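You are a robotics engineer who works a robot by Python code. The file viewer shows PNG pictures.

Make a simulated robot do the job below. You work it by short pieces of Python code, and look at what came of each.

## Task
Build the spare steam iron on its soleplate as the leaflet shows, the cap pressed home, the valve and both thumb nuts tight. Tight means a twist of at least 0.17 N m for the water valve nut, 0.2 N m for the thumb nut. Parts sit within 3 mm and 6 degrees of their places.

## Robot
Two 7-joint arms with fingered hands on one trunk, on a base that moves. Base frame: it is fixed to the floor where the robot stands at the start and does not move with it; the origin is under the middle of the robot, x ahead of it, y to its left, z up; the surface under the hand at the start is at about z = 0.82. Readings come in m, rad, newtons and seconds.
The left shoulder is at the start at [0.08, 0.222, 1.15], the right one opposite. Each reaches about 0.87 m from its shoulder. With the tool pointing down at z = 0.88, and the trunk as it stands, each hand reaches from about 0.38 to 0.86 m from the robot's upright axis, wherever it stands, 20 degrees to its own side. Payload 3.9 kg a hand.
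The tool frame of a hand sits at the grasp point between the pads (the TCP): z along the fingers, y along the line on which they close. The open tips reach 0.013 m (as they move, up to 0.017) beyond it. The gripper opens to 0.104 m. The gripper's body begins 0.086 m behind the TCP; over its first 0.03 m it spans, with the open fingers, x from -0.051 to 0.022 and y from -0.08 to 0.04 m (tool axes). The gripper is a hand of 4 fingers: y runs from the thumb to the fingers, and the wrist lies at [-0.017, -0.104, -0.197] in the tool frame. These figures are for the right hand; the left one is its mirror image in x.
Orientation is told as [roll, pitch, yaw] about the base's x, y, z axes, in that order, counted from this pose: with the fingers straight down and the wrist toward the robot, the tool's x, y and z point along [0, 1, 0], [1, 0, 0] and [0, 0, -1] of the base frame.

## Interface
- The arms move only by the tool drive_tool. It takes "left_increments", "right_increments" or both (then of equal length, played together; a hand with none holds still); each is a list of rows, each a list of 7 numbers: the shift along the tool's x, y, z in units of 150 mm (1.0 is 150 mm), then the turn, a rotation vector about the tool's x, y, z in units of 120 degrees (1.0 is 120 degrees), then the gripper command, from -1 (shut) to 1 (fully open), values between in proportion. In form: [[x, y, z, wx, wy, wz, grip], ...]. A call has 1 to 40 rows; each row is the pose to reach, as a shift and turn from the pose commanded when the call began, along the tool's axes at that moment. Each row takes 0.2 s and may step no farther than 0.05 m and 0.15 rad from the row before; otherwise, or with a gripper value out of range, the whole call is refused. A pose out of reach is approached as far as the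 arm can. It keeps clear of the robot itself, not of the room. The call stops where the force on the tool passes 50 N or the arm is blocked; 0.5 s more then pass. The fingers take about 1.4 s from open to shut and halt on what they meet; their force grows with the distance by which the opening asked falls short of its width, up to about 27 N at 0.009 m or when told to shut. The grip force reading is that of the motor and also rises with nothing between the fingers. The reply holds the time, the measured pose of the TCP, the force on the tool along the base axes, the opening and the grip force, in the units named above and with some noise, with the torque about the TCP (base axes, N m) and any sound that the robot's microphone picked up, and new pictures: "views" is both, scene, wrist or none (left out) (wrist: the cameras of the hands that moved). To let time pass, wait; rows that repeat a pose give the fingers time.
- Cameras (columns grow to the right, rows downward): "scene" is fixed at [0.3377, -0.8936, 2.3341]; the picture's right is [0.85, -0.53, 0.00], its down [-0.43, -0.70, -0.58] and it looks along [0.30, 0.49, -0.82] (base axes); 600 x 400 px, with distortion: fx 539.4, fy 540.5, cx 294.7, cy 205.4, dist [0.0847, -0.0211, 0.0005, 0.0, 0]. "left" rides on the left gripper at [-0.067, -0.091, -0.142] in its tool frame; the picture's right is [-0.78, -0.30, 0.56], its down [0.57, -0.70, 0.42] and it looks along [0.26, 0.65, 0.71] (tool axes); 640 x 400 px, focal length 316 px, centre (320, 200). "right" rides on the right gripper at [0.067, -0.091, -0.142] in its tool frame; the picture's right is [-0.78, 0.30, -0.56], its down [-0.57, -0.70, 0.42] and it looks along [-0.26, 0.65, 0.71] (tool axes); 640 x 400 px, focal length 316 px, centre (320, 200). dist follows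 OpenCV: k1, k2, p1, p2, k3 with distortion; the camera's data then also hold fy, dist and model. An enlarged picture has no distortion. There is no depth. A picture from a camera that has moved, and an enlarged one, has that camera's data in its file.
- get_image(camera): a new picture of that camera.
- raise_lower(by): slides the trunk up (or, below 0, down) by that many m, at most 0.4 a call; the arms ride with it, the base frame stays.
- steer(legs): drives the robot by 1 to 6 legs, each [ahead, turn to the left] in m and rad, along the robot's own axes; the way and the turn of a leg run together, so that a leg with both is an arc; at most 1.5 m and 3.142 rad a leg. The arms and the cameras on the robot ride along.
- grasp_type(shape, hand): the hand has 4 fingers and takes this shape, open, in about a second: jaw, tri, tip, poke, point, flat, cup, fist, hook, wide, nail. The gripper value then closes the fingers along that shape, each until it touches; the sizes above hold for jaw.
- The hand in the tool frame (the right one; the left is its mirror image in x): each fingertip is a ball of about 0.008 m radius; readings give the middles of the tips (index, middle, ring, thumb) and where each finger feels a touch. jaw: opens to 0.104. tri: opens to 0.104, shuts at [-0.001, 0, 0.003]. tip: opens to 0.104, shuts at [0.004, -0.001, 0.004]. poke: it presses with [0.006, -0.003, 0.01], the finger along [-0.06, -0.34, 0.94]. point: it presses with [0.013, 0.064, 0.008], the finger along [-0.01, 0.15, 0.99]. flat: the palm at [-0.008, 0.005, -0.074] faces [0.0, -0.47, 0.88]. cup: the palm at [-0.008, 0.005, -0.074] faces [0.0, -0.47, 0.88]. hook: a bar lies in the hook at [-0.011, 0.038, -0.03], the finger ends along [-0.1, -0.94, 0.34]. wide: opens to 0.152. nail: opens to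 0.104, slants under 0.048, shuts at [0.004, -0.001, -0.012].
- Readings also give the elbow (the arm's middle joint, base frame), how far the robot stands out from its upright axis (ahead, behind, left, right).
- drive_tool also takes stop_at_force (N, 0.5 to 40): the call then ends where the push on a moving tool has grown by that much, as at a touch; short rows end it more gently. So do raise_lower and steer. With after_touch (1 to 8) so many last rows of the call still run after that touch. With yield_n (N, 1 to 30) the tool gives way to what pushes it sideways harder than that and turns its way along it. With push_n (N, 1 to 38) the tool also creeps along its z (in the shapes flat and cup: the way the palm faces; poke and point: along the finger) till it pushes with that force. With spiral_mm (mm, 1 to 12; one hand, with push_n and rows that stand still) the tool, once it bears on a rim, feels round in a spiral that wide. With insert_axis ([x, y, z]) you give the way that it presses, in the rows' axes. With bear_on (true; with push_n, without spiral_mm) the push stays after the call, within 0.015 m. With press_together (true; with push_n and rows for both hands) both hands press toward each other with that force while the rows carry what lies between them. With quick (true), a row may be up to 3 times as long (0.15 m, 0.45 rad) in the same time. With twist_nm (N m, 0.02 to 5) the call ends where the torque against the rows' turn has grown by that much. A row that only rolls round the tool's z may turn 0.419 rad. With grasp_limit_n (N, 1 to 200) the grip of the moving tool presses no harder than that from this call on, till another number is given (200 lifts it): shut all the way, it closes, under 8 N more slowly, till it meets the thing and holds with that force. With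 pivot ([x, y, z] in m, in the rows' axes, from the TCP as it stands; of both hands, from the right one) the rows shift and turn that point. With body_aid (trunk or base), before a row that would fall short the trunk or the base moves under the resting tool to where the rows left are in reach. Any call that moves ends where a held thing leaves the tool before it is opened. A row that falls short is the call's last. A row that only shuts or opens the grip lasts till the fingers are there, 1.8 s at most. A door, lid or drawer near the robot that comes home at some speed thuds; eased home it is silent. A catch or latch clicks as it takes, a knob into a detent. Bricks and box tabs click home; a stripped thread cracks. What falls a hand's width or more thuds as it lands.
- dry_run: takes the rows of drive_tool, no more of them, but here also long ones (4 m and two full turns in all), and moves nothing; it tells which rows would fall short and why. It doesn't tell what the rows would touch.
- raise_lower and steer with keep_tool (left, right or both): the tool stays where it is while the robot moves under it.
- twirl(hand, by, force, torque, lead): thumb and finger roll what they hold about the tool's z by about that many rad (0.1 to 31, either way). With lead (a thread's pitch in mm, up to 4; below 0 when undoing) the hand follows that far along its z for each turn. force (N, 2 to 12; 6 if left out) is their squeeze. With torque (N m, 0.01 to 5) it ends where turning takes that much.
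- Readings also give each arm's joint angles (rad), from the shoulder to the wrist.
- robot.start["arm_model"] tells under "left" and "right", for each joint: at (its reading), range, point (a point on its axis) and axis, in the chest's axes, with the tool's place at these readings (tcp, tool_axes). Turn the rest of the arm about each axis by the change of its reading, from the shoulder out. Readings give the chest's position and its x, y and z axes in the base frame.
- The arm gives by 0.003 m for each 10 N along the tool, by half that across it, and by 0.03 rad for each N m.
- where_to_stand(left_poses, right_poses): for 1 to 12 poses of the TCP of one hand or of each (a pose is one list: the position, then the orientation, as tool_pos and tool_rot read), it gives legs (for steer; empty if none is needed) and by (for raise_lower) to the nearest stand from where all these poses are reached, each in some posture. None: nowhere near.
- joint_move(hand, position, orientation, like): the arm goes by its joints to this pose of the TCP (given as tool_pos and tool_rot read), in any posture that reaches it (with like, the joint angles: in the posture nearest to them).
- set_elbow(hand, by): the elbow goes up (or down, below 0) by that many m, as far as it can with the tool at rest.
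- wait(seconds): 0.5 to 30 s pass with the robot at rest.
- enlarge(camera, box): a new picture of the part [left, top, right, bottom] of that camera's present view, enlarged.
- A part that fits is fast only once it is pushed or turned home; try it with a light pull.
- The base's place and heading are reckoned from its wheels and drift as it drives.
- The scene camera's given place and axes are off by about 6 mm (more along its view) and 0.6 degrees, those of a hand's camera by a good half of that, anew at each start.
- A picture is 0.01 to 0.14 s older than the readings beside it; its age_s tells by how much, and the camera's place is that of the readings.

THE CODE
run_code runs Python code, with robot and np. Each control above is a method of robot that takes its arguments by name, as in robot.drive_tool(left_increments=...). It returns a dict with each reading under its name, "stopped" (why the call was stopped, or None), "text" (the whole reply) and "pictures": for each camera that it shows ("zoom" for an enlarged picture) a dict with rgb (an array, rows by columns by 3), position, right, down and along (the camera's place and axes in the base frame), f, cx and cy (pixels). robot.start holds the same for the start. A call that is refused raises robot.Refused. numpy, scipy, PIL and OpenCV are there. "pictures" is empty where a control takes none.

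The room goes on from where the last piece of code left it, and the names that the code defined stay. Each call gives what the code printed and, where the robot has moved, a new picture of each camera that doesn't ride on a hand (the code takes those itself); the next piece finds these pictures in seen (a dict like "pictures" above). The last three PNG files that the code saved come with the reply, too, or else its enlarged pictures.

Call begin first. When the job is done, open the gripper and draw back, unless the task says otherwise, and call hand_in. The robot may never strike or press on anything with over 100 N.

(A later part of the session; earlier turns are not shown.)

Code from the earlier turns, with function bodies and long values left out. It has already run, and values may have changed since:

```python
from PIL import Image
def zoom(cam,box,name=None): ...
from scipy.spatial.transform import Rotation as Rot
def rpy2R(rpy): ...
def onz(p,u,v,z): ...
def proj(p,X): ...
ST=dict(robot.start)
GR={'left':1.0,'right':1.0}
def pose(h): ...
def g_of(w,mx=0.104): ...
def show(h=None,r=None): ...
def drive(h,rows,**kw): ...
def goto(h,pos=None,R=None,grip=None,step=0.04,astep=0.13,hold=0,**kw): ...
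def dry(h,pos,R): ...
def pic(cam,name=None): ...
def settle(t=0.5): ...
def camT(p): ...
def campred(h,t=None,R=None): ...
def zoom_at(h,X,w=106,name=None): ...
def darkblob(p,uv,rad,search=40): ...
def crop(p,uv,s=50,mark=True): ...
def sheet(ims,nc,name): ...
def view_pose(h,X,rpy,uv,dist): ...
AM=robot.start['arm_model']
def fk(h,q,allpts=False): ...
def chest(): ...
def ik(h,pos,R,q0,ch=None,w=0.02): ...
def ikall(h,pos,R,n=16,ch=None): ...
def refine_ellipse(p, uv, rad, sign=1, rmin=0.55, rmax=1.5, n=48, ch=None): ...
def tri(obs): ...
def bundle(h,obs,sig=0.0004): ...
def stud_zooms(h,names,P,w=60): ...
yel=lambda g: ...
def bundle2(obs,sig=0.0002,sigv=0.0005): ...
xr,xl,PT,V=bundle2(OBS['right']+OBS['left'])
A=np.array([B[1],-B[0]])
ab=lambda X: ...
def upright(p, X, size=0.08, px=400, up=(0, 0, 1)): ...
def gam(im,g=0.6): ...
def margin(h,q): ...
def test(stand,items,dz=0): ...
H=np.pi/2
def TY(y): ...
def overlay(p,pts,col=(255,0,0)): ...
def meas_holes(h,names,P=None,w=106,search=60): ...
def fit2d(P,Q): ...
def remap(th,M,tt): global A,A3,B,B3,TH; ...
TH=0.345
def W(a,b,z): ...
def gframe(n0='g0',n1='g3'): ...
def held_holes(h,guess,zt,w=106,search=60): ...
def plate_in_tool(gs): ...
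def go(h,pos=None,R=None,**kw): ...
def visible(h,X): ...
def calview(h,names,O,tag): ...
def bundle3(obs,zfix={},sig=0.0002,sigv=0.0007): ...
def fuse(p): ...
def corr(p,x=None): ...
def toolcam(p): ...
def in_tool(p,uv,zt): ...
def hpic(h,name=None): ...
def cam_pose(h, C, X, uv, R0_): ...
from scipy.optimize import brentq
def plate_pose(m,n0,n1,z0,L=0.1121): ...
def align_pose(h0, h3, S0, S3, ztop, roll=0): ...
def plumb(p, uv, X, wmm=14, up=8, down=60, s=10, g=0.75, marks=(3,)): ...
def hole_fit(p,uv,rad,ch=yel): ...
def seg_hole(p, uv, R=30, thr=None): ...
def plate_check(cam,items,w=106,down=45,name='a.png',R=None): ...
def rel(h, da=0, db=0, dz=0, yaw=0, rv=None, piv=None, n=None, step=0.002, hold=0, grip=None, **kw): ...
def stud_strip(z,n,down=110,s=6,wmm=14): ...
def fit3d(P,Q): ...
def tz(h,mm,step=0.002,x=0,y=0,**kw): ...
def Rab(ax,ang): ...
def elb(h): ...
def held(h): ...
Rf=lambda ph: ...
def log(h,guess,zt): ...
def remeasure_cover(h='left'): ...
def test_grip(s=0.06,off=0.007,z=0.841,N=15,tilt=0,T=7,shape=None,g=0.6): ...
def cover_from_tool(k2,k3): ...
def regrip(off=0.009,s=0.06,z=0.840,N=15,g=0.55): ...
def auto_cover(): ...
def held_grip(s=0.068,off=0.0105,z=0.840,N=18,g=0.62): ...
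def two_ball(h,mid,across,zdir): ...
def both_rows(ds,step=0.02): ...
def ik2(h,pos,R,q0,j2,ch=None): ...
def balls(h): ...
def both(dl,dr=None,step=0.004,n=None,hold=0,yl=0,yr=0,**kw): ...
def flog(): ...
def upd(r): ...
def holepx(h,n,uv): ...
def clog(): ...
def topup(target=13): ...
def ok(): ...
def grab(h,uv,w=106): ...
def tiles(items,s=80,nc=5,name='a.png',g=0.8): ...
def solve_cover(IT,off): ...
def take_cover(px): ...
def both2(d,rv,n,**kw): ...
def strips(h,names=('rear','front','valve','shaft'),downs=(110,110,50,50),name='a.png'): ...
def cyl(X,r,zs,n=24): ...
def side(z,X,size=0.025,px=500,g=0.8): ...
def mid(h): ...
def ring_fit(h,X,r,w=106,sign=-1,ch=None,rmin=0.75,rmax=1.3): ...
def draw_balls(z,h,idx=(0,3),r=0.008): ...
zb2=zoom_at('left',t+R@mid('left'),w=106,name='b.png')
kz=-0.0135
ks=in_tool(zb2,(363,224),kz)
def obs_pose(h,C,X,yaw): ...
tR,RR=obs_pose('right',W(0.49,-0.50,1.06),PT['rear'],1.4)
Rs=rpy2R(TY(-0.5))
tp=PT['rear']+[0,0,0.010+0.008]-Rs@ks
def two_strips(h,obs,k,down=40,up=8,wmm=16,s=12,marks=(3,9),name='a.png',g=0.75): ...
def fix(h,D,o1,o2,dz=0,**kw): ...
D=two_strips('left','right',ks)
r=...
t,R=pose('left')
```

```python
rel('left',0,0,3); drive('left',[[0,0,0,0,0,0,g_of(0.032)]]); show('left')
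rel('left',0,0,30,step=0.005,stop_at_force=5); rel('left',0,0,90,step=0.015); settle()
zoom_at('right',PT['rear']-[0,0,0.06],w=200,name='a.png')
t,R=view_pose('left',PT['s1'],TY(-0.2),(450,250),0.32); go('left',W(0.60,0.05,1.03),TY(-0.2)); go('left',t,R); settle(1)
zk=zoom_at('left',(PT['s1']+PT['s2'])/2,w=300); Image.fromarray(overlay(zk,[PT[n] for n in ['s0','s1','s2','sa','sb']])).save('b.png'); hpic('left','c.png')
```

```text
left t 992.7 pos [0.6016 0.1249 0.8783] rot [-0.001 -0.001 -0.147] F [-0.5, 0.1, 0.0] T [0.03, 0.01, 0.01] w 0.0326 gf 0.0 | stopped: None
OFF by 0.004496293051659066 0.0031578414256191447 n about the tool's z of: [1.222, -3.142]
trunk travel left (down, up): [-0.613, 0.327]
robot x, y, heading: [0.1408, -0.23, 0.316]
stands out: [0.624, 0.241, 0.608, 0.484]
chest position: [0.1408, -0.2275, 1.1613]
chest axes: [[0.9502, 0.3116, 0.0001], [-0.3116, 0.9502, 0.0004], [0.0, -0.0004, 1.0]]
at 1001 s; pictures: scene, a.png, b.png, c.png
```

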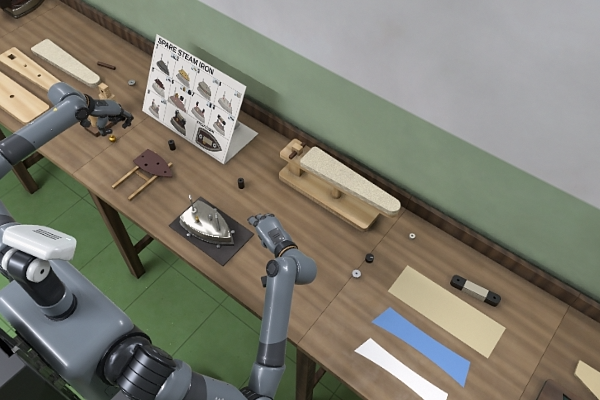

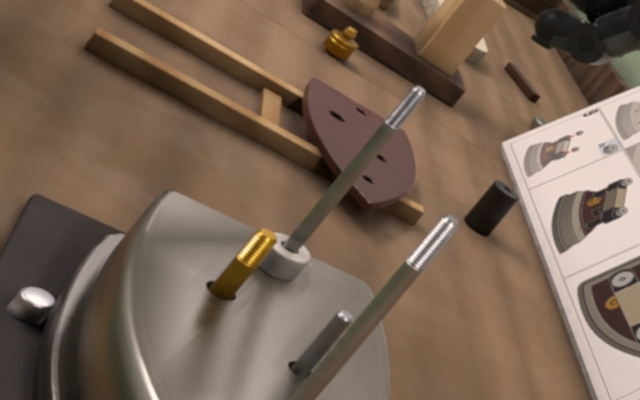

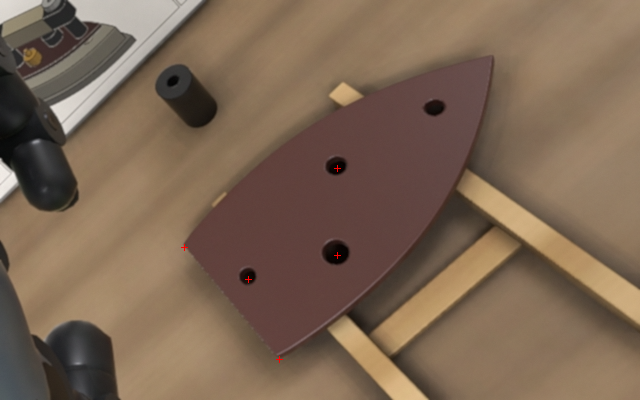

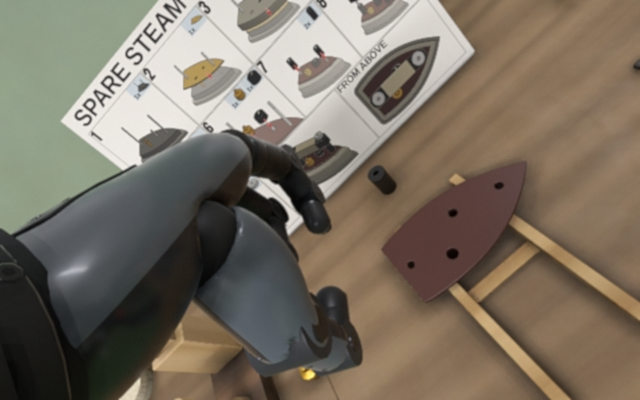

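```python
go('left',W(0.52,0.10,1.13),TY(-0.5)); go('right',W(0.56,-0.58,1.06),TY(0.4)); upd(robot.grasp_type(shape='nail',hand='right')); GR['right']=1.0
print(elb('left'),elb('right'),ST['stands out'])
r=upd(robot.steer(legs=[[0.19,0]])); print(r['stopped'],ab(np.array(ST['robot x, y, heading'])),ST['robot x, y, heading']); show()
print(ab(PT['spR']),ab(PT['handle']))
t,R=view_pose('right',PT['spR'],TY(-0.1),(200,250),0.33); print(dry('right',t,R)[:200]); go('right',t,R); settle(1)
zs1=zoom_at('right',PT['spR'],name='a.png'); hpic('right','b.png')
```

```text
OFF by 0.0042993193164902015 0.002958176321113462 about the tool's z of: [1.571, -2.967]
trunk travel left (down, up): [-0.613, 0.327]
robot x, y, heading: [0.1408, -0.23, 0.316]
stands out: [0.603, 0.241, 0.578, 0.483]
chest position: [0.141, -0.229, 1.1605]
chest axes: [[0.9502, 0.3116, -0.0002], [-0.3116, 0.9502, -0.0002], [0.0002, 0.0002, 1.0]]
[0.1408 0.2464 1.1538] [ 0.1775 -0.7696  1.1148] [0.579, 0.241, 0.578, 0.577]
None [ 0.2361 -0.2701] [0.3154, -0.171, 0.313]
left t 1008.2 pos [0.6307 0.335  1.1293] rot [ 0.001 -0.001 -0.149] F [-0.8, -0.7, -0.5] T [-0.02, -0.02, 0.0] w 0.0323 gf 0.1 | stopped: None
right t 1008.2 pos [ 0.9024 -0.2921  1.0611] rot [0.002 0.003 0.757] F [0.3, -0.6, -0.6] T [0.01, -0.01, -0.03] w 0.0924 gf 0.1 | stopped: None
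[ 0.9847 -0.6974] [ 0.9326 -0.9372]
every row is in reach
right fingertips at the last pose, as now bent (base frame): [[1.194, -0.341, 0.991], [1.14, -0.379, 1.04], [1.142, -0.398, 1.048], [1.083, -0.383, 0.993]]
at 1013 s; pictures: scene, a.png, b.png
```

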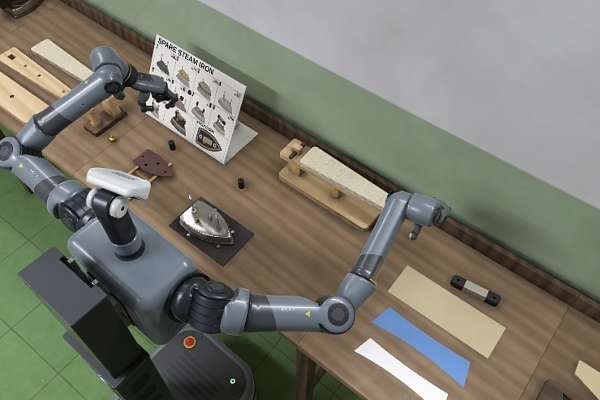

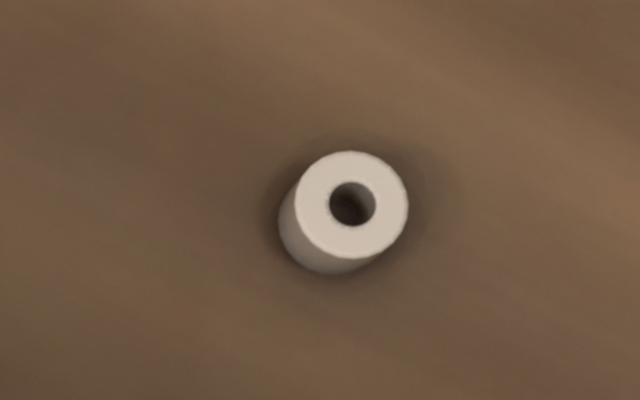

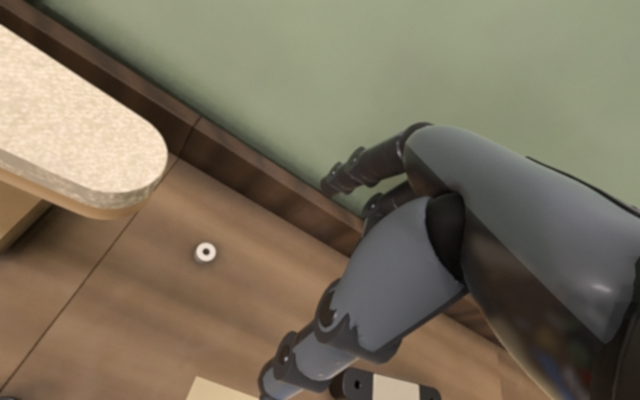

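```python
pS=hpic('right'); q=corr(pS); PT['spR']=onz(corr(zs1),352,204,0.8305); print('spR',ab(PT['spR']))
for uv in [(180,160),(260,207),(345,255)]: print('rail',ab(onz(q,*uv,0.8205)))
t,R=view_pose('right',PT['handle'],TY(-0.3),(200,170),0.33); print(ab(t),t[2],dry('right',t,R)[:200]); go('right',t,R); settle(1)
zh=zoom_at('right',PT['handle'],w=220,name='a.png'); pH=hpic('right','b.png')
zsc=zoom('scene',[350,170,450,250],'c.png')
```

```text
spR [ 0.9878 -0.7016]
rail [ 1.0718 -0.6321]
rail [ 1.0714 -0.7339]
rail [ 1.0735 -0.8649]
[ 0.8148 -0.998 ] 0.969693967461654 every row is in reach
right fingertips at the last pose, as now bent (base frame): [[1.168, -0.638, 0.968], [1.108, -0.665, 1.016], [1.106, -0.684, 1.024], [1.051, -0.656, 0.969]]
at 1019 s; pictures: scene, a.png, b.png, c.png
```

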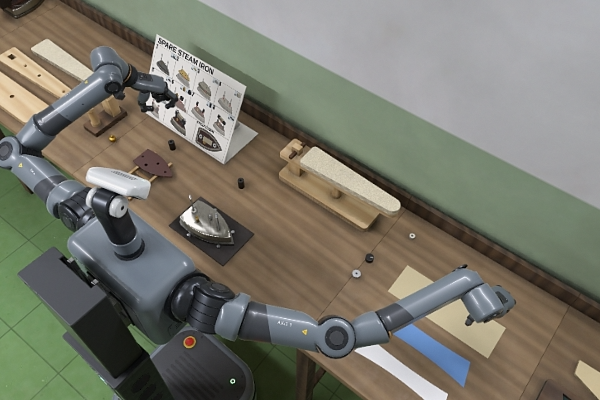

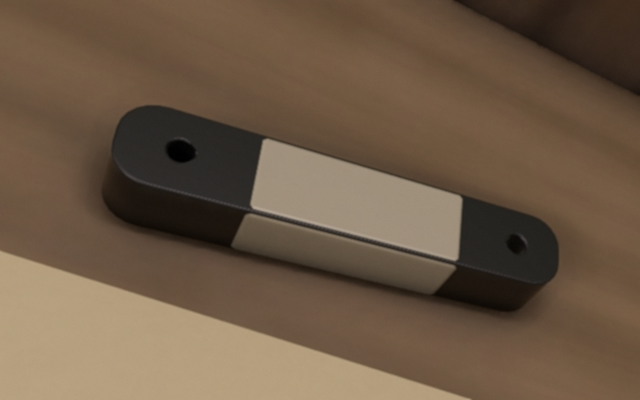

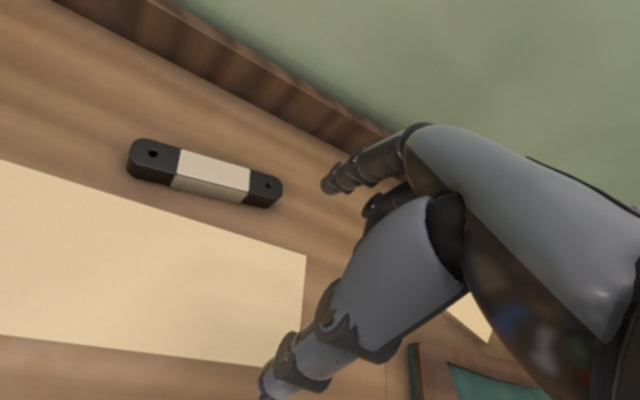

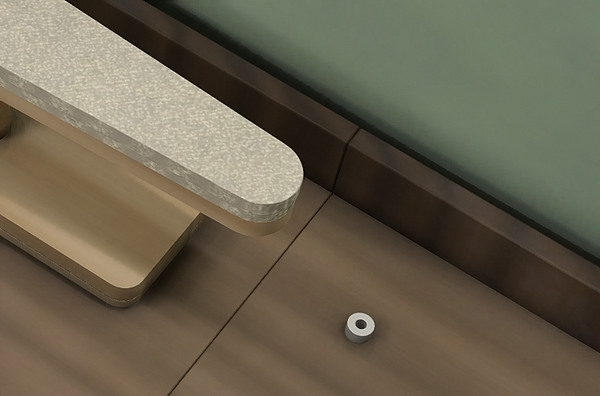

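```python
q=corr(zh)
zt_=brentq(lambda z:np.linalg.norm(onz(q,180,150,z)-onz(q,516,243,z))-0.1121,0.82,0.9); print('top z',zt_)
PT['h0']=onz(q,180,150,zt_); PT['h3']=onz(q,516,243,zt_); print(ab(PT['h0']),ab(PT['h3']))
hax,hy,L=gframe('h0','h3'); hY=np.cross([0,0,1],hax)
for uv in [(263,138),(251,208),(462,196),(458,262),(113,140),(558,260)]: X=onz(q,*uv,zt_)-PT['h0']; print(uv,round(X@hax,4),round(X@hY,4))
P=onz(q,251,208,zt_); print([ (z,proj(q,np.r_[P[:2],z]).round(0)) for z in (0.8205,0.824)])
zh0=zoom_at('right',PT['h0']); zh3=zoom_at('right',PT['h3']); sheet([gam(crop(zh0,proj(corr(zh0),PT['h0']),100,False),0.45),gam(crop(zh3,proj(corr(zh3),PT['h3']),100,False),0.45)],2,'a.png')
qs=dict(zsc); X,e=tri([(corr(pS),(166,165)),(zsc,(298,192))]); print('sleeve end',ab(X),X[2],e)
c=(PT['h0']+PT['h3'])/2
for rpy in [(0,0,0),(0,-0.2,0),(0,-0.35,0),(-0.25,0,0),(-0.2,-0.2,0)]:
    R=Rot.from_euler('z',hy+H).as_matrix()@rpy2R(rpy); print(rpy,dry('right',np.r_[c[:2],0.836],R)[:230].split('\n')[0])
```

```text
top z 0.8467680351833528
[ 0.9267 -0.8931] [ 0.9414 -1.0042]
(263, 138) 0.022 0.0132
(251, 208) 0.0225 -0.0138
(462, 196) 0.0903 0.0135
(458, 262) 0.0904 -0.0142
(113, 140) -0.0173 -0.0029
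(558, 260) 0.1294 -0.0023
[(0.8205, array([232., 247.])), (0.824, array([235., 242.]))]
sleeve end [ 0.8994 -0.6517] 1.0561610981385448 [0.0087 0.0087]
(0, 0, 0) right hand would fall short: row 1, 2, 3, 4 (row 1: the arm is stretched; short by 0.007 m and 0.017 rad; no clear posture reaches the last pose from here; it does with the base 0.2 m ahead and 0.0 to the left; with body_aid the r
(0, -0.2, 0) right hand would fall short: row 2, 3, 4 (row 2: the arm is stretched; short by 0.038 m and 0.105 rad; no clear posture reaches the last pose from here; it does with the base 0.2 m ahead and 0.0 to the left; with body_aid the robo
(0, -0.35, 0) right hand would fall short: row 2, 3, 4 (row 2: the arm is stretched; short by 0.022 m and 0.07 rad; no clear posture reaches the last pose from here; it does with the base 0.2 m ahead and 0.0 to the left; with body_aid the robot
(-0.25, 0, 0) right hand would fall short: row 2, 3, 4 (row 2: the arm is stretched; short by 0.024 m and 0.07 rad; no clear posture reaches the last pose from here; it does with the base 0.1 m ahead and 0.0 to the left and the trunk moved by -
(-0.2, -0.2, 0) right hand would fall short: row 3, 4 (row 3: the arm is stretched; short by 0.045 m and 0.122 rad; no clear posture reaches the last pose from here; it does with the base 0.1 m ahead and 0.0 to the left and the trunk moved by -0.
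at 1022 s; pictures: scene, a.png
```

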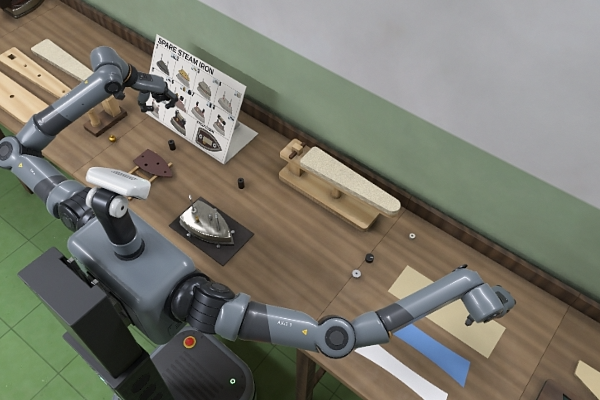

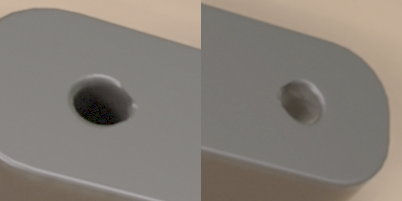

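```python
import inspect
r=robot.wait(seconds=0.5)
print(r['text'])
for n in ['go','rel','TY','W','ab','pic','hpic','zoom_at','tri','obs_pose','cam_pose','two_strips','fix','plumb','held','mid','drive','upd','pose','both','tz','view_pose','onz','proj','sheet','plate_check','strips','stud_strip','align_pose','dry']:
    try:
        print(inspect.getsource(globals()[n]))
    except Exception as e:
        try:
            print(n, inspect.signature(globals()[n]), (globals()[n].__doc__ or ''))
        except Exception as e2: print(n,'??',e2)
```

```text
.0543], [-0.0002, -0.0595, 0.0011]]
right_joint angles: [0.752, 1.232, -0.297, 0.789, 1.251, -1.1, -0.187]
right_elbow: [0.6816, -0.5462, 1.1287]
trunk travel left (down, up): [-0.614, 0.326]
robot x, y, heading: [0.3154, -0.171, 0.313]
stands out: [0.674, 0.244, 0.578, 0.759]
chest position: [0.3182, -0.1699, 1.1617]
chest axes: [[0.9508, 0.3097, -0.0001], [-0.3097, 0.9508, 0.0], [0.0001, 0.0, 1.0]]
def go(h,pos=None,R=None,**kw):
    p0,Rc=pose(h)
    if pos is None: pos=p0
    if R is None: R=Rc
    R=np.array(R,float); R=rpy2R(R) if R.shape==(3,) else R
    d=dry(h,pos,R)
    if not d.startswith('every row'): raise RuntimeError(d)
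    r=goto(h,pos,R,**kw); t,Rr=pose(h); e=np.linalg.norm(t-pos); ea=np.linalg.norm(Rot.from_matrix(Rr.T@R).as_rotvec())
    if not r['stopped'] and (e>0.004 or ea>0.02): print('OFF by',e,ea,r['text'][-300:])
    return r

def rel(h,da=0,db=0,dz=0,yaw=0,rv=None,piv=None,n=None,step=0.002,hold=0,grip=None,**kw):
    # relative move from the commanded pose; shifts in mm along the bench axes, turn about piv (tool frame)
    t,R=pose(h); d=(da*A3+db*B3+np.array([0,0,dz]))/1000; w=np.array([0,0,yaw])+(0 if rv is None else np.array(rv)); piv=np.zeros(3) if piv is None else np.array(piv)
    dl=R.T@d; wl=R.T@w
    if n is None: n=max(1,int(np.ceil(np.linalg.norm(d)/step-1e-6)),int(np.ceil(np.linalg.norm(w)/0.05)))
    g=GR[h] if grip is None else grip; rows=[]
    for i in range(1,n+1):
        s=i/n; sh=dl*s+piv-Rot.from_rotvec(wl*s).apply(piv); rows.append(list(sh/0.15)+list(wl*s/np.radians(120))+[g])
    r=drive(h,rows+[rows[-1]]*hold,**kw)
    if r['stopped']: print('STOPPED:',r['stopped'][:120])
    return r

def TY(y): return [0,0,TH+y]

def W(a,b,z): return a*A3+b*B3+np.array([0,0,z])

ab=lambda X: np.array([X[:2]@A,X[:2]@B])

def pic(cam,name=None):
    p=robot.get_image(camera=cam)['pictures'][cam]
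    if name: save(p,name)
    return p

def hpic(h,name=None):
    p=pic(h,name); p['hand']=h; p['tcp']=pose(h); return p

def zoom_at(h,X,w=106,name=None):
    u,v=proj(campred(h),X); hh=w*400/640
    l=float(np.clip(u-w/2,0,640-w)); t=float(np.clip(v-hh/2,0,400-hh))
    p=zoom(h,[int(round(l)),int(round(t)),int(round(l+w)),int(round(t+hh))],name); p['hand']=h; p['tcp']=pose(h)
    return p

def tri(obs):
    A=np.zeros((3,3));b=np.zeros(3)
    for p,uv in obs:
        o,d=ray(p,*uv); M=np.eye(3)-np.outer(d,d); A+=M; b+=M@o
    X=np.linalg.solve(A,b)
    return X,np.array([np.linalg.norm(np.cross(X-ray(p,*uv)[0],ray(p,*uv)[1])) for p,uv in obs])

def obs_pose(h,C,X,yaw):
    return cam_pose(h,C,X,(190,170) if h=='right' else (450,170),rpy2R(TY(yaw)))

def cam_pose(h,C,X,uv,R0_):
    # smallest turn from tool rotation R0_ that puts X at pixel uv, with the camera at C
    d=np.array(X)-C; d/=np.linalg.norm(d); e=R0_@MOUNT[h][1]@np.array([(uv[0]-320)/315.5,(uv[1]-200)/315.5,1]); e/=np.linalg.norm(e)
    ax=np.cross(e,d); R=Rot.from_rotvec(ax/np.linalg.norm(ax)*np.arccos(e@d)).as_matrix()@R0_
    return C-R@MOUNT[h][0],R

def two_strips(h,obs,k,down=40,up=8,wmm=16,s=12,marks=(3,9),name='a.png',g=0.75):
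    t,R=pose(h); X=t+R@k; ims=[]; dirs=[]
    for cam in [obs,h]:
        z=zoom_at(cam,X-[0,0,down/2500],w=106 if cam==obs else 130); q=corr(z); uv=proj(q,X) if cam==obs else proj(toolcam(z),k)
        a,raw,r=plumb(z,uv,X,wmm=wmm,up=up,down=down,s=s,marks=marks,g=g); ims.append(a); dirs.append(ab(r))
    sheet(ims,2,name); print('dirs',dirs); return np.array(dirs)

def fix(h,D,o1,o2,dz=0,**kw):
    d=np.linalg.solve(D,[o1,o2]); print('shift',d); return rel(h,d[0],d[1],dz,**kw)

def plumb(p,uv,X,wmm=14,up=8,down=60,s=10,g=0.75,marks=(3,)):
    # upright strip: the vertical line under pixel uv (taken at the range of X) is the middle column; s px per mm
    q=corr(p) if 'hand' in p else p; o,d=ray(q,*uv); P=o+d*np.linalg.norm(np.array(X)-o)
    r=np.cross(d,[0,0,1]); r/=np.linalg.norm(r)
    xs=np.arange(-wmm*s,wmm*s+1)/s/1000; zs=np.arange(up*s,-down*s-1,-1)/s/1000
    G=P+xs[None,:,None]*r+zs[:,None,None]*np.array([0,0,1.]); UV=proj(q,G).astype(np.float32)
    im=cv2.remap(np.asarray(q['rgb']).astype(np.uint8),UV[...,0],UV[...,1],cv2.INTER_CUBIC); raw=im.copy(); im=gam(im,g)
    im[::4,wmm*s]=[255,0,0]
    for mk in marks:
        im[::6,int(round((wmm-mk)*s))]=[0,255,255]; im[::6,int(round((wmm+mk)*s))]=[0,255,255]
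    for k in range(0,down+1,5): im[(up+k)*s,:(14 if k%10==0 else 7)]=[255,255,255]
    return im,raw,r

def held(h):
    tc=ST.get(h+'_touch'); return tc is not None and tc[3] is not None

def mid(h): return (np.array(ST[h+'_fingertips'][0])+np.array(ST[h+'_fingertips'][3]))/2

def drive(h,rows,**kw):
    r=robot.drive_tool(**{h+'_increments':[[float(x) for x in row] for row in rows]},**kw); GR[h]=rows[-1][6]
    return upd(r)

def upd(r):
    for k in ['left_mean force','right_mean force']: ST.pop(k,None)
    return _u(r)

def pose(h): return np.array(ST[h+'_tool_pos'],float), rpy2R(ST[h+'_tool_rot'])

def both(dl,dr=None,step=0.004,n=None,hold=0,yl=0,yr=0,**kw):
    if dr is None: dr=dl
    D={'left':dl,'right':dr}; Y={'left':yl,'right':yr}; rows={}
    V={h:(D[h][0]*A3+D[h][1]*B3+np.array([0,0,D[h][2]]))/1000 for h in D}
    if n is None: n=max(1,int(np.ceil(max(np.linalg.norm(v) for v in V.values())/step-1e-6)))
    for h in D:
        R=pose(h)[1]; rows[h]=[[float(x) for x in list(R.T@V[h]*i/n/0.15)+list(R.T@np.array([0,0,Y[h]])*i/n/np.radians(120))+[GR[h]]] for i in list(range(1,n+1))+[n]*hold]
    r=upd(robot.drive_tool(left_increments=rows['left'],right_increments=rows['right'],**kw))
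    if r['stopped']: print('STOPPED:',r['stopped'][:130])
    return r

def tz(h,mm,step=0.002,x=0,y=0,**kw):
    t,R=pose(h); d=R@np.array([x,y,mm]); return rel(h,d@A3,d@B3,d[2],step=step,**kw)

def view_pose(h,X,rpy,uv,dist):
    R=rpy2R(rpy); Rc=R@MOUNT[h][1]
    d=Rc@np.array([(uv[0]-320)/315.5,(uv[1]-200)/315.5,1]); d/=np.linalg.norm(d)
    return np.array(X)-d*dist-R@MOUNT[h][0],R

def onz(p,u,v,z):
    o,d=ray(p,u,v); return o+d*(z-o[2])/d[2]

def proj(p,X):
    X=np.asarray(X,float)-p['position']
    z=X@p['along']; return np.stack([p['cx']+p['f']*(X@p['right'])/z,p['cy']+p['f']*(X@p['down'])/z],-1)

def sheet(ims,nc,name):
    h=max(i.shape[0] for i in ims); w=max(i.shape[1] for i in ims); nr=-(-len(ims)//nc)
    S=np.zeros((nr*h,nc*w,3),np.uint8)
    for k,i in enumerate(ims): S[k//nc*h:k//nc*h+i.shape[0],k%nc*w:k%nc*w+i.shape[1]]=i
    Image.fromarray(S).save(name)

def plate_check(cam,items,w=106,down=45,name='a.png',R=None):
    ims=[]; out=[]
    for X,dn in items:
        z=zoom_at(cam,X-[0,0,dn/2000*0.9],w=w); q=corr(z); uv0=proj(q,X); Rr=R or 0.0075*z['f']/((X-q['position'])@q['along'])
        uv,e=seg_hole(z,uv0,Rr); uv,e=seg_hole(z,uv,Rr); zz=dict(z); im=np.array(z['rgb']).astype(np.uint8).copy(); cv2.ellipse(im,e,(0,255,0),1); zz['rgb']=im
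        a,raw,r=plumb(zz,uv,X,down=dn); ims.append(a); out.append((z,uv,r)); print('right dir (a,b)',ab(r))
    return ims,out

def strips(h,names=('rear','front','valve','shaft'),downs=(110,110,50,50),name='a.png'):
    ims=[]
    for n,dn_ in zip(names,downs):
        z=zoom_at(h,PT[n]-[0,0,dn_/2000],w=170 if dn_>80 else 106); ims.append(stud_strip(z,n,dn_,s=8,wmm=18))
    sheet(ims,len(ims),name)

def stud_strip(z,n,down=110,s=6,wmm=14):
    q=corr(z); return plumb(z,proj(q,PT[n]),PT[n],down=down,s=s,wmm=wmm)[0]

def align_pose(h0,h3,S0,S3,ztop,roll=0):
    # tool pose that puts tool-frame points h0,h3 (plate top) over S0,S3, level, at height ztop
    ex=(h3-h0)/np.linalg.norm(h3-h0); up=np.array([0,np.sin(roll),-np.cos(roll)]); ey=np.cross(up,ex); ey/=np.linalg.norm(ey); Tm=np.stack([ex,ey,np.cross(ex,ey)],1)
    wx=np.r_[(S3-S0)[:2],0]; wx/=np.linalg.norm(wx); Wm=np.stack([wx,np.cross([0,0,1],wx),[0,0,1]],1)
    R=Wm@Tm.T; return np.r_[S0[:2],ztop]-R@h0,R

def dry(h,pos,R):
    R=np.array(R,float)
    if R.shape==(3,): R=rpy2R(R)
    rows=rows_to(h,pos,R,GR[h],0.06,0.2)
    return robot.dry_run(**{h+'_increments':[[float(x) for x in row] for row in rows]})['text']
at 1025 s; pictures: scene
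```

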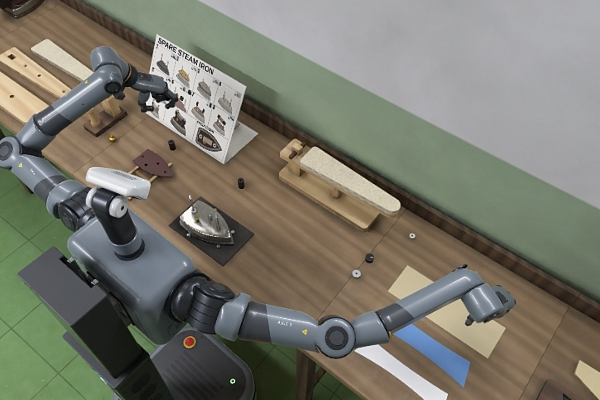

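```python
print(r['text'][:2500])
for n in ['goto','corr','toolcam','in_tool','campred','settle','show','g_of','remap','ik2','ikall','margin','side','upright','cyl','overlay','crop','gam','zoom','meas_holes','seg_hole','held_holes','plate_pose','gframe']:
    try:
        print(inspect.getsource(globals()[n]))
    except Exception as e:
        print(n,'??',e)
print({k:(np.round(ab(v),4),round(v[2],4)) for k,v in PT.items()})
p=hpic('right','a.png')
```

```text
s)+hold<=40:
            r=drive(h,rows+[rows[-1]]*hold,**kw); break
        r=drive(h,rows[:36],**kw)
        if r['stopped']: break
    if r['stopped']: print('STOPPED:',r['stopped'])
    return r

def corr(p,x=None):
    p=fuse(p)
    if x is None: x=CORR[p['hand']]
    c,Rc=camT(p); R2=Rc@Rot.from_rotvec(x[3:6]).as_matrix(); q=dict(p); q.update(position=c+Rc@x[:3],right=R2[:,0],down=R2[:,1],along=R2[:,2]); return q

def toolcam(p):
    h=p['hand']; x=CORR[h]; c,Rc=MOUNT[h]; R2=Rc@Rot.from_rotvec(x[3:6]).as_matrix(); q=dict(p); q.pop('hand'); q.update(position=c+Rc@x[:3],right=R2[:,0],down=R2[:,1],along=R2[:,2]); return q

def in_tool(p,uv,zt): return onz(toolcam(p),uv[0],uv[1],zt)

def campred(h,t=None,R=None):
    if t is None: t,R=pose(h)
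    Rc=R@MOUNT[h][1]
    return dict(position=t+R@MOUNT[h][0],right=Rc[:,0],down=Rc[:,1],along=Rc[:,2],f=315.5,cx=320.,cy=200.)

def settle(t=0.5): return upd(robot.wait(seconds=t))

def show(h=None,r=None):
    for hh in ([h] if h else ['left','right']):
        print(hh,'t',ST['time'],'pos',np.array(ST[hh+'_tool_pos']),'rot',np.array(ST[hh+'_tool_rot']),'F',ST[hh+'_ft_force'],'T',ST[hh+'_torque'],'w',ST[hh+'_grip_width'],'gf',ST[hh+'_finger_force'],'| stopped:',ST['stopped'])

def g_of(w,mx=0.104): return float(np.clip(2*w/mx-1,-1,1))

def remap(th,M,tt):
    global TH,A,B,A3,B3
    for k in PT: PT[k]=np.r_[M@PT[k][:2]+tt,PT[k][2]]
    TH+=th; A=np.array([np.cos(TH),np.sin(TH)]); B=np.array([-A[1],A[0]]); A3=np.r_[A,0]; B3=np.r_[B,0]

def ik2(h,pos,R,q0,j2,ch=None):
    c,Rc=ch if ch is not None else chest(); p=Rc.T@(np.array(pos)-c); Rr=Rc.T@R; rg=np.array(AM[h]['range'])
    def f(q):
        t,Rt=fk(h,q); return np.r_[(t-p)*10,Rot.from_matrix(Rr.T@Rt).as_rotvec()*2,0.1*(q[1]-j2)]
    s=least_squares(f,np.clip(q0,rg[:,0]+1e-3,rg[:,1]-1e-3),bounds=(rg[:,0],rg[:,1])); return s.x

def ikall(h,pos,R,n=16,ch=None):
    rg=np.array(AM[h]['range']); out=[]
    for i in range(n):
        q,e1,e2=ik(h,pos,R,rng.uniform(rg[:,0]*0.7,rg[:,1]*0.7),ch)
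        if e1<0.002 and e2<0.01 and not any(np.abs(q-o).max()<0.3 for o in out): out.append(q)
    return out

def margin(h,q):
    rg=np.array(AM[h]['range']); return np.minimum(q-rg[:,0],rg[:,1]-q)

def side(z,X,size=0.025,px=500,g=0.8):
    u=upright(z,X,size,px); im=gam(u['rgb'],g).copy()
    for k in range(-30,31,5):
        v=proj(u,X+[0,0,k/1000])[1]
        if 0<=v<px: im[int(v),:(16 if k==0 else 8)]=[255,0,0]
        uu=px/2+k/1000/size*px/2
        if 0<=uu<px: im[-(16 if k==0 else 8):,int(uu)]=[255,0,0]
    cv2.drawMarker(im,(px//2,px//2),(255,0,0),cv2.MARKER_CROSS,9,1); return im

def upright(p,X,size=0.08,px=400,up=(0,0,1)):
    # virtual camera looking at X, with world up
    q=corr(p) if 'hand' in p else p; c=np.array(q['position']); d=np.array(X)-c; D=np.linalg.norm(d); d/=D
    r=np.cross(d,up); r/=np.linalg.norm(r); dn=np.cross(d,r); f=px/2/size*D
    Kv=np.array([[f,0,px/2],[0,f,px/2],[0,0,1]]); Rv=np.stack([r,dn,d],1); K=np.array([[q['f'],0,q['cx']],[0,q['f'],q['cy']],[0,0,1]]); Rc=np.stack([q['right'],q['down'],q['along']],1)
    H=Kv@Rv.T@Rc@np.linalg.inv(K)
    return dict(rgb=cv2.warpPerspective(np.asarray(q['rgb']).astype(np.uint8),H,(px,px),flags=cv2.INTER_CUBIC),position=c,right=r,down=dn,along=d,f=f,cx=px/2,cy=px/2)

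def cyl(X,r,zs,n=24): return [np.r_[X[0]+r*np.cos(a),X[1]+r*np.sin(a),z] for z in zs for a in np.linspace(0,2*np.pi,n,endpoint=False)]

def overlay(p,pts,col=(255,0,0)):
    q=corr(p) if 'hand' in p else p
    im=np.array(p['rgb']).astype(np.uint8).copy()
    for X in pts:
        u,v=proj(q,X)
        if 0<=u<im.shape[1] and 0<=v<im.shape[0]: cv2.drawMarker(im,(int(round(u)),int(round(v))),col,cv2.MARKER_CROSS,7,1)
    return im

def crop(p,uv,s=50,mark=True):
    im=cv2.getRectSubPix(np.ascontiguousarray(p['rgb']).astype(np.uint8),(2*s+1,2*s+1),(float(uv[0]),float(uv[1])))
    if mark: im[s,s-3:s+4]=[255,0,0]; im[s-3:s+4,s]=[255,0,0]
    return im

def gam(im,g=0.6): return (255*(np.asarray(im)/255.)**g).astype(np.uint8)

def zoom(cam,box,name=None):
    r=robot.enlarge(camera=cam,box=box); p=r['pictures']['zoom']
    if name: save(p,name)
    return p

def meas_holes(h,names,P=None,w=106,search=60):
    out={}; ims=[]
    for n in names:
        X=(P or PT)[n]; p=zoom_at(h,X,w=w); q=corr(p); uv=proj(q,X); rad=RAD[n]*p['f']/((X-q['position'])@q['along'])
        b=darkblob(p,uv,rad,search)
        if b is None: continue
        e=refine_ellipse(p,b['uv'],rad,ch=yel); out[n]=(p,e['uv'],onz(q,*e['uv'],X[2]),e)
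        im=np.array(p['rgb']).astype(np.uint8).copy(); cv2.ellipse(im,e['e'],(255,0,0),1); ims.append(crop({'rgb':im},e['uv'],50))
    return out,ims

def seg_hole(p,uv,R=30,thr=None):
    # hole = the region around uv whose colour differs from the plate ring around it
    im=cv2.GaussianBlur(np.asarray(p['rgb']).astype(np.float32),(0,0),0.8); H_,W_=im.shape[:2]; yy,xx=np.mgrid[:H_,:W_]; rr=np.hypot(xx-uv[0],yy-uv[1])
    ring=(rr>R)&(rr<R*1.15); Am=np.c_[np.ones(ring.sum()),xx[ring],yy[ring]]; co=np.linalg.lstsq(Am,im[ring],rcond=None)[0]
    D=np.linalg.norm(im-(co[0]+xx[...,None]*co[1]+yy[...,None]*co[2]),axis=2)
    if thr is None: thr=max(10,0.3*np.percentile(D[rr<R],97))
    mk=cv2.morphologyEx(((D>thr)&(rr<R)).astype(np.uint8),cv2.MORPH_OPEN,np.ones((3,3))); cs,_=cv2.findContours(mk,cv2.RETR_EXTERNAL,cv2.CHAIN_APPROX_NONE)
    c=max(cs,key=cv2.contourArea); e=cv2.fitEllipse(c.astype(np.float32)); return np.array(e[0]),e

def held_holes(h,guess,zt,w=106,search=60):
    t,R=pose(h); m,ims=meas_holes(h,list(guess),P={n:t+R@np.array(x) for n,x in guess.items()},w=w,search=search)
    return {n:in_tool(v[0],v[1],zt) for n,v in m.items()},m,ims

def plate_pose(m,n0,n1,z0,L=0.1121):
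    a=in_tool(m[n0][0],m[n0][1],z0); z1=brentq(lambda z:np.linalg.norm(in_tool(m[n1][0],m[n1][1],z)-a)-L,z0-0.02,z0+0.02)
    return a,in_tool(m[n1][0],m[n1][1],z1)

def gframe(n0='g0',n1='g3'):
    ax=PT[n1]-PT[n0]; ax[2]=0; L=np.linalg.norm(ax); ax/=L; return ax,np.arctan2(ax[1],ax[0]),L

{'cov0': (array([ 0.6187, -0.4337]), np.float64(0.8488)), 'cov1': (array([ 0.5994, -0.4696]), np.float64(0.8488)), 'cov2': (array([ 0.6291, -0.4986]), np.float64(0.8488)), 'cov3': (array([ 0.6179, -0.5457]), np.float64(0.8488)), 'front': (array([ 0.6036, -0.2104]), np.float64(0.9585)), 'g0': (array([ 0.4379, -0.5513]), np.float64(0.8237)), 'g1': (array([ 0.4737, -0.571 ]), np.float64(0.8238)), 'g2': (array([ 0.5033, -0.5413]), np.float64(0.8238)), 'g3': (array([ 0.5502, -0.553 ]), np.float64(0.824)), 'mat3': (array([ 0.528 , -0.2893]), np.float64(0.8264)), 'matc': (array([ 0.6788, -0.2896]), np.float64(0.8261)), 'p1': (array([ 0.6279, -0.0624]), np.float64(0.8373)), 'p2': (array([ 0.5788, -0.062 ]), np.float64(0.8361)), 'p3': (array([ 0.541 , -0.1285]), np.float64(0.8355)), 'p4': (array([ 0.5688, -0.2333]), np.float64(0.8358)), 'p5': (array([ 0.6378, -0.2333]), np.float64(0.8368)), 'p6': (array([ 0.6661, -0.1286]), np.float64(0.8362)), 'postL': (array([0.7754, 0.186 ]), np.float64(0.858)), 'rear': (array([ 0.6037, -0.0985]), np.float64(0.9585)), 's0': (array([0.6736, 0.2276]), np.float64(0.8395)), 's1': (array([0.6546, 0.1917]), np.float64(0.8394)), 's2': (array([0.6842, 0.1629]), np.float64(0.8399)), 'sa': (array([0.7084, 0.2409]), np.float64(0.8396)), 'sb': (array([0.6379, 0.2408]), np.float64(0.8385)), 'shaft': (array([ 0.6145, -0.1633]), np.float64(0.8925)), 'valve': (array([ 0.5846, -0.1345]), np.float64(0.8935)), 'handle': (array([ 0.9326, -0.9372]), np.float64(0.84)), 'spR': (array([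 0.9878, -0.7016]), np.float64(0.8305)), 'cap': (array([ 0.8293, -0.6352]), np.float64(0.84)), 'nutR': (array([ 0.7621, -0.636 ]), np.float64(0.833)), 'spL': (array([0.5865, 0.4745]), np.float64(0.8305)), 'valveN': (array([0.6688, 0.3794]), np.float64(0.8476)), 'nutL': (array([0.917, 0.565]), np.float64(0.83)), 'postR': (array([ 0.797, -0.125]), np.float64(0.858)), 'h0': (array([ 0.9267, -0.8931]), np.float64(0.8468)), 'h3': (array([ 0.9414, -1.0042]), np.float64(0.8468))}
at 1027 s; pictures: a.png
```

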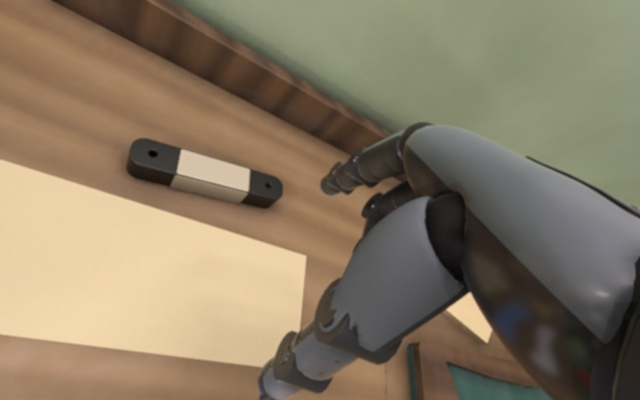

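```python
print([k for k in ST.keys()])
go('left',W(0.62,0.12,1.13),None)
go('right',W(0.78,-0.96,1.0),None)
r=upd(robot.steer(legs=[[0.03,0],[0,0.45]],keep_tool='right')); print(r['stopped']); show(); print(r['text'][-420:])
```

```text
['stopped', 'text', 'time', 'left_tool_pos', 'left_tool_rot', 'left_ft_force', 'left_torque', 'left_grip_width', 'left_finger_force', 'left_shape', 'left_fingertips', 'left_joint angles', 'left_elbow', 'right_tool_pos', 'right_tool_rot', 'right_ft_force', 'right_torque', 'right_grip_width', 'right_finger_force', 'right_shape', 'right_fingertips', 'right_joint angles', 'right_elbow', 'trunk travel left (down, up)', 'robot x, y, heading', 'stands out', 'chest position', 'chest axes', 'pictures', 'arm_model', "left joints allow a turn about the tool's z of", "right joints allow a turn about the tool's z of", 'stopped in row 15 (right hand)', 'stopped in row 10 (right hand)', 'stopped in row 16 (right hand)', 'stopped in row 8 (right hand)', 'right hand out of reach, approached as far as the arm can', 'stopped in row 13 (right hand)', 'stopped in row 1 (left hand)', 'stopped in row 12 (left hand)', 'stopped in row 3 (left hand)', 'stopped in row 4 (left hand)', 'heard', 'stopped in row 8 (left hand)', 'stopped in row 9 (right hand)', 'stopped in row 26 (right hand)', 'stopped in row 5 (right hand)', 'stopped in row 14 (left hand)', 'stopped in row 9 (left hand)', 'left_mean force', 'right_mean force']
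None
left t 1037.2 pos [0.3294 0.3849 1.1302] rot [0.    0.002 0.3  ] F [-0.1, 0.0, -0.3] T [0.0, 0.02, 0.01] w 0.0323 gf 0.0 | stopped: None
right t 1037.2 pos [ 1.0595 -0.6318  1.0017] rot [ 0.    -0.005  0.049] F [0.6, 1.4, 0.6] T [0.01, 0.02, 0.01] w 0.0924 gf 0.0 | stopped: None
], [-0.0297, -0.0068, -0.0543], [-0.0002, -0.0595, 0.0011]]
right_joint angles: [-0.761, 1.108, 1.141, 1.389, 1.283, -1.241, -0.096]
right_elbow: [0.6323, -0.5503, 1.1012]
trunk travel left (down, up): [-0.616, 0.324]
robot x, y, heading: [0.3428, -0.1616, 0.756]
stands out: [0.421, 0.235, 0.565, 0.893]
chest position: [0.3456, -0.161, 1.1632]
chest axes: [[0.7248, 0.689, 0.0], [-0.689, 0.7248, 0.0], [0.0, 0.0, 1.0]]
at 1037 s; pictures: scene
```

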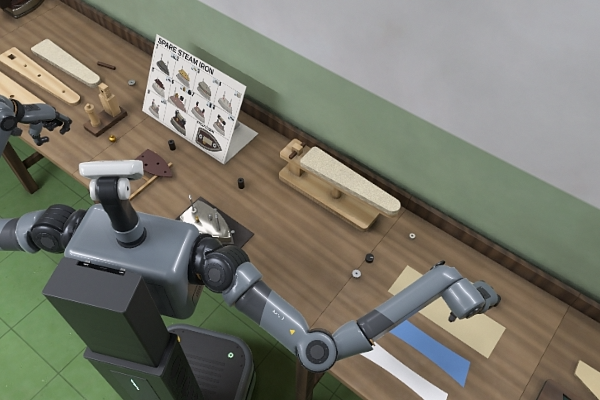

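```python
hc=(PT['h0']+PT['h3'])/2
for z in [0.90,0.835]:
    print(z,dry('right',np.r_[hc[:2],z],TY(0.13))[:400])
settle()
ims=[]
for n in ['h0','h3']:
    z=zoom_at('right',PT[n],w=106); ims.append(overlay(z,[PT[n]])); globals()['z_'+n]=z
sheet(ims,2,'a.png'); p=hpic('right','b.png')
```

```text
0.9 right hand would fall short: row 4 (row 4: the arm is stretched; short by 0.044 m and 0.105 rad; no clear posture reaches the last pose from here; it does with the tool turned by [-0.471, -0.244, 0.0] rad about the base axes; with body_aid the robot looks for a place from which the rows are in reach)
right fingertips at the last pose, as now bent (base frame): [[1.255, -0.527, 0.895], [1.21, -0.57
0.835 right hand would fall short: row 3, 4 (row 3: the arm is stretched; short by 0.008 m and 0.017 rad; no clear posture reaches the last pose from here; with body_aid the robot looks for a place from which the rows are in reach)
right fingertips at the last pose, as now bent (base frame): [[1.255, -0.527, 0.83], [1.21, -0.576, 0.879], [1.217, -0.594, 0.887], [1.156, -0.593, 0.832]]
at 1041 s; pictures: scene, a.png, b.png
```

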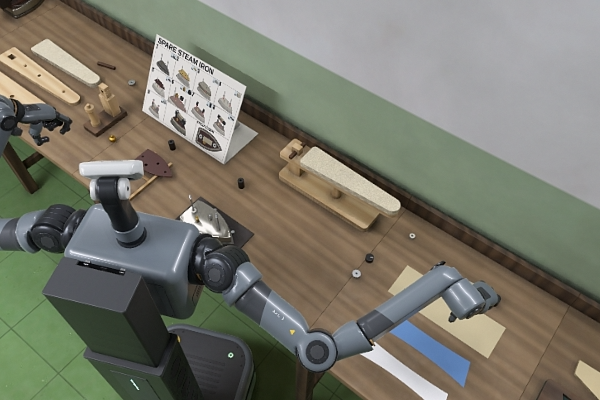

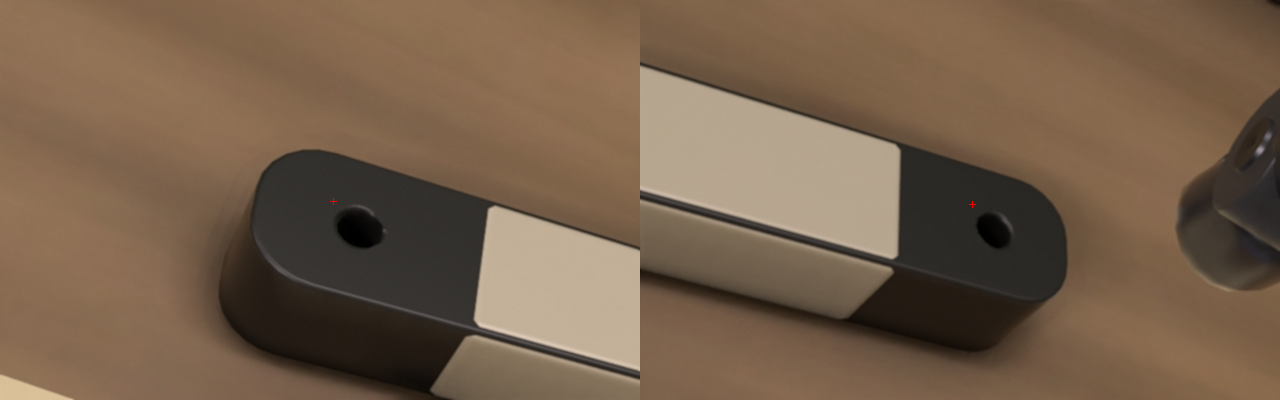

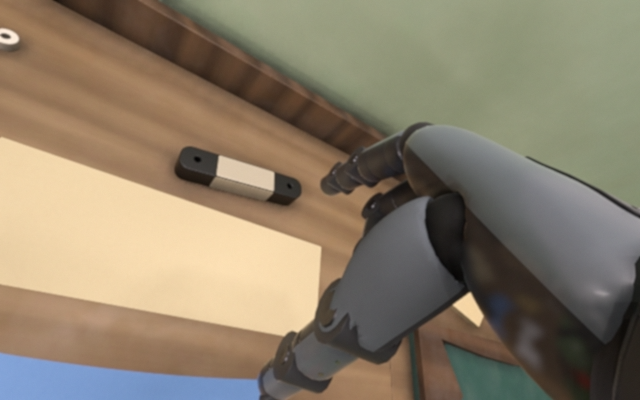

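```python
for n,uv in [('h0',(359,226)),('h3',(994-640,229.5))]:
    X=onz(corr(globals()['z_'+n]),*uv,0.8468); print(n,ab(X),ab(X-PT[n])); PT[n]=X
hc=(PT['h0']+PT['h3'])/2
print(np.array(AM['right']['range']).T)
print(np.array(AM['right']['point']))
c,Rc=chest()
for z in [0.90,0.835]:
  for yaw in [0.13]:
    q,e1,e2=ik('right',np.r_[hc[:2],z],rpy2R(TY(yaw)),np.array(ST['right_joint angles'])); print(z,yaw,q,e1,e2)
print(robot.where_to_stand(right_poses=[[*hc[:2],0.9,*TY(0.13)],[*hc[:2],0.83,*TY(0.13)]])['text'])
```

```text
h0 [ 0.9237 -0.8986] [-0.0029 -0.0054]
h3 [ 0.9375 -1.0099] [-0.0039 -0.0056]
[[-1.1519 -0.4014 -2.5656  0.0349 -2.8623 -2.0071 -3.002 ]
 [ 2.9671  2.5656  2.5656  2.5133  2.8623  2.0071  3.002 ]]
[[ 0.0698 -0.1536  0.0001]
 [ 0.0901 -0.218   0.0166]
 [ 0.1578 -0.272   0.0218]
 [ 0.3309 -0.3775  0.0499]
 [ 0.3983 -0.3098  0.1103]
 [ 0.45   -0.0941  0.2016]
 [ 0.4831 -0.0941  0.1576]]
0.9 0.13 [ 0.3442  1.392   0.1428  0.3519  1.5567 -1.0853 -0.9312] 0.015251423326448767 0.08020106100417167
0.835 0.13 [ 0.2878  1.2982  0.1736  0.3535  1.5564 -0.9742 -0.9756] 0.02067614158452678 0.10368956804141437
legs: [[0.0, -1.107], [0.1677, 0.0], [0.0, 0.845]]
by: -0.1
at 1043 s; pictures: scene
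```

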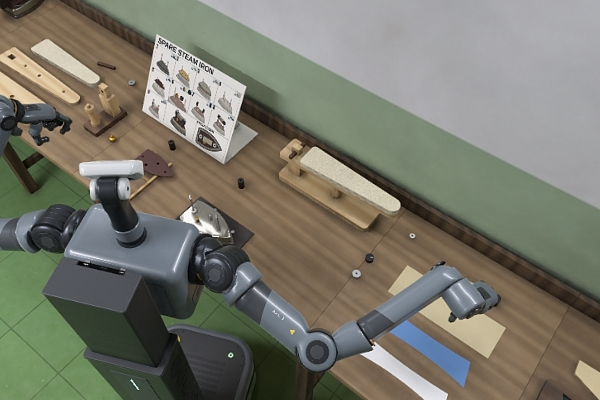

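```python
ax=PT['h3']-PT['h0']; ax/=np.linalg.norm(ax); hy=np.arctan2(ax[1],ax[0])+np.pi/2; print('yaw',hy-TH)
def Rh(tilt,pitch=0,yaw=None):
    R=rpy2R([0,0,hy if yaw is None else yaw]); return R@Rot.from_rotvec([0,tilt,0]).as_matrix()@Rot.from_rotvec([pitch,0,0]).as_matrix()
for tilt in [-0.25,-0.3,-0.35,-0.4]:
  R=Rh(tilt); 
  for dz in [0,-0.05]:
   for z in [0.89,0.832]:
    q,e1,e2=ik('right',np.r_[hc[:2],z]-ax*0.005,R,np.array(ST['right_joint angles']),ch=(c+[0,0,dz],Rc)); print(tilt,dz,z,np.round(q,2),round(e1,4),round(e2,3), ab(R[:,2]))
```

```text
yaw 0.12337992743452203
-0.25 0 0.89 [ 0.06  1.25  0.46  0.73  1.21 -1.01 -0.77] 0.0 0.0 [ 0.0304 -0.2455]
-0.25 0 0.832 [ 0.18  1.23  0.27  0.54  1.33 -0.88 -0.9 ] 0.0 0.0 [ 0.0304 -0.2455]
-0.25 -0.05 0.89 [ 0.01  1.33  0.48  0.8   1.25 -1.07 -0.71] 0.0 0.0 [ 0.0304 -0.2455]
-0.25 -0.05 0.832 [ 0.08  1.24  0.45  0.71  1.21 -0.99 -0.79] 0.0 0.0 [ 0.0304 -0.2455]
-0.3 0 0.89 [-0.03  1.25  0.45  0.84  1.2  -0.95 -0.7 ] 0.0 0.0 [ 0.0364 -0.2933]
-0.3 0 0.832 [ 0.06  1.2   0.33  0.7   1.26 -0.84 -0.8 ] 0.0 0.0 [ 0.0364 -0.2933]
-0.3 -0.05 0.89 [-0.04  1.28  0.54  0.89  1.16 -1.06 -0.67] 0.0 0.0 [ 0.0364 -0.2933]
-0.3 -0.05 0.832 [-0.02  1.23  0.44  0.82  1.2  -0.94 -0.72] 0.0 0.0 [ 0.0364 -0.2933]
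-0.35 0 0.89 [-0.07  1.21  0.49  0.92  1.11 -0.94 -0.66] 0.0 0.0 [ 0.0422 -0.3403]
-0.35 0 0.832 [-0.02  1.18  0.34  0.8   1.2  -0.8  -0.72] 0.0 0.0 [ 0.0422 -0.3403]
-0.35 -0.05 0.89 [-0.07  1.24  0.59  0.96  1.06 -1.05 -0.65] 0.0 0.0 [ 0.0422 -0.3403]
-0.35 -0.05 0.832 [-0.02  1.16  0.54  0.9   1.03 -0.96 -0.7 ] 0.0 0.0 [ 0.0422 -0.3403]
-0.4 0 0.89 [-0.1   1.17  0.52  0.98  1.02 -0.92 -0.63] 0.0 0.0 [ 0.0479 -0.3865]
-0.4 0 0.832 [-0.08  1.17  0.34  0.88  1.13 -0.76 -0.65] 0.0 0.0 [ 0.0479 -0.3865]
-0.4 -0.05 0.89 [-0.08  1.19  0.62  1.02  0.97 -1.05 -0.64] 0.0 0.0 [ 0.0479 -0.3865]
-0.4 -0.05 0.832 [-0.09  1.15  0.52  0.97  1.01 -0.91 -0.65] 0.0 0.0 [ 0.0479 -0.3865]
at 1043 s; pictures: none, as the robot has not moved
```

```python
upd(robot.grasp_type(shape='tri',hand='right')); GR['right']=1.0
R=Rh(-0.25)
go('right',np.r_[hc[:2],0.89]-R[:,2]*0.0,R,grip=g_of(0.056)); settle(); show('right'); print(ST['right_fingertips'])
p=hpic('right'); t,Rr=pose('right')
Image.fromarray(overlay(p,[PT['h0'],PT['h3']]+[np.r_[(t+Rr@np.array(f))[:2],0.8335] for f in ST['right_fingertips']])).save('a.png')
```

```text
OFF by 0.004615524730735883 0.00456395897876627 urn about the tool's z of: [1.92, 0.0]
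trunk travel left (down, up): [-0.616, 0.324]
robot x, y, heading: [0.3428, -0.1616, 0.756]
stands out: [0.421, 0.235, 0.564, 0.929]
chest position: [0.3457, -0.1601, 1.1658]
chest axes: [[0.7255, 0.6882, -0.0002], [-0.6882, 0.7255, 0.0], [0.0002, 0.0001, 1.0]]
right t 1049.0 pos [ 1.2047 -0.5683  0.8889] rot [-0.252 -0.001  0.475] F [0.5, 0.0, -1.0] T [-0.02, -0.01, 0.03] w 0.0551 gf 0.1 | stopped: None
[[0.0101, 0.0365, 0.0038], [-0.0109, 0.0356, 0.0037], [-0.0297, -0.0068, -0.0543], [0.0005, -0.0362, 0.0027]]
at 1049 s; pictures: scene, a.png
```

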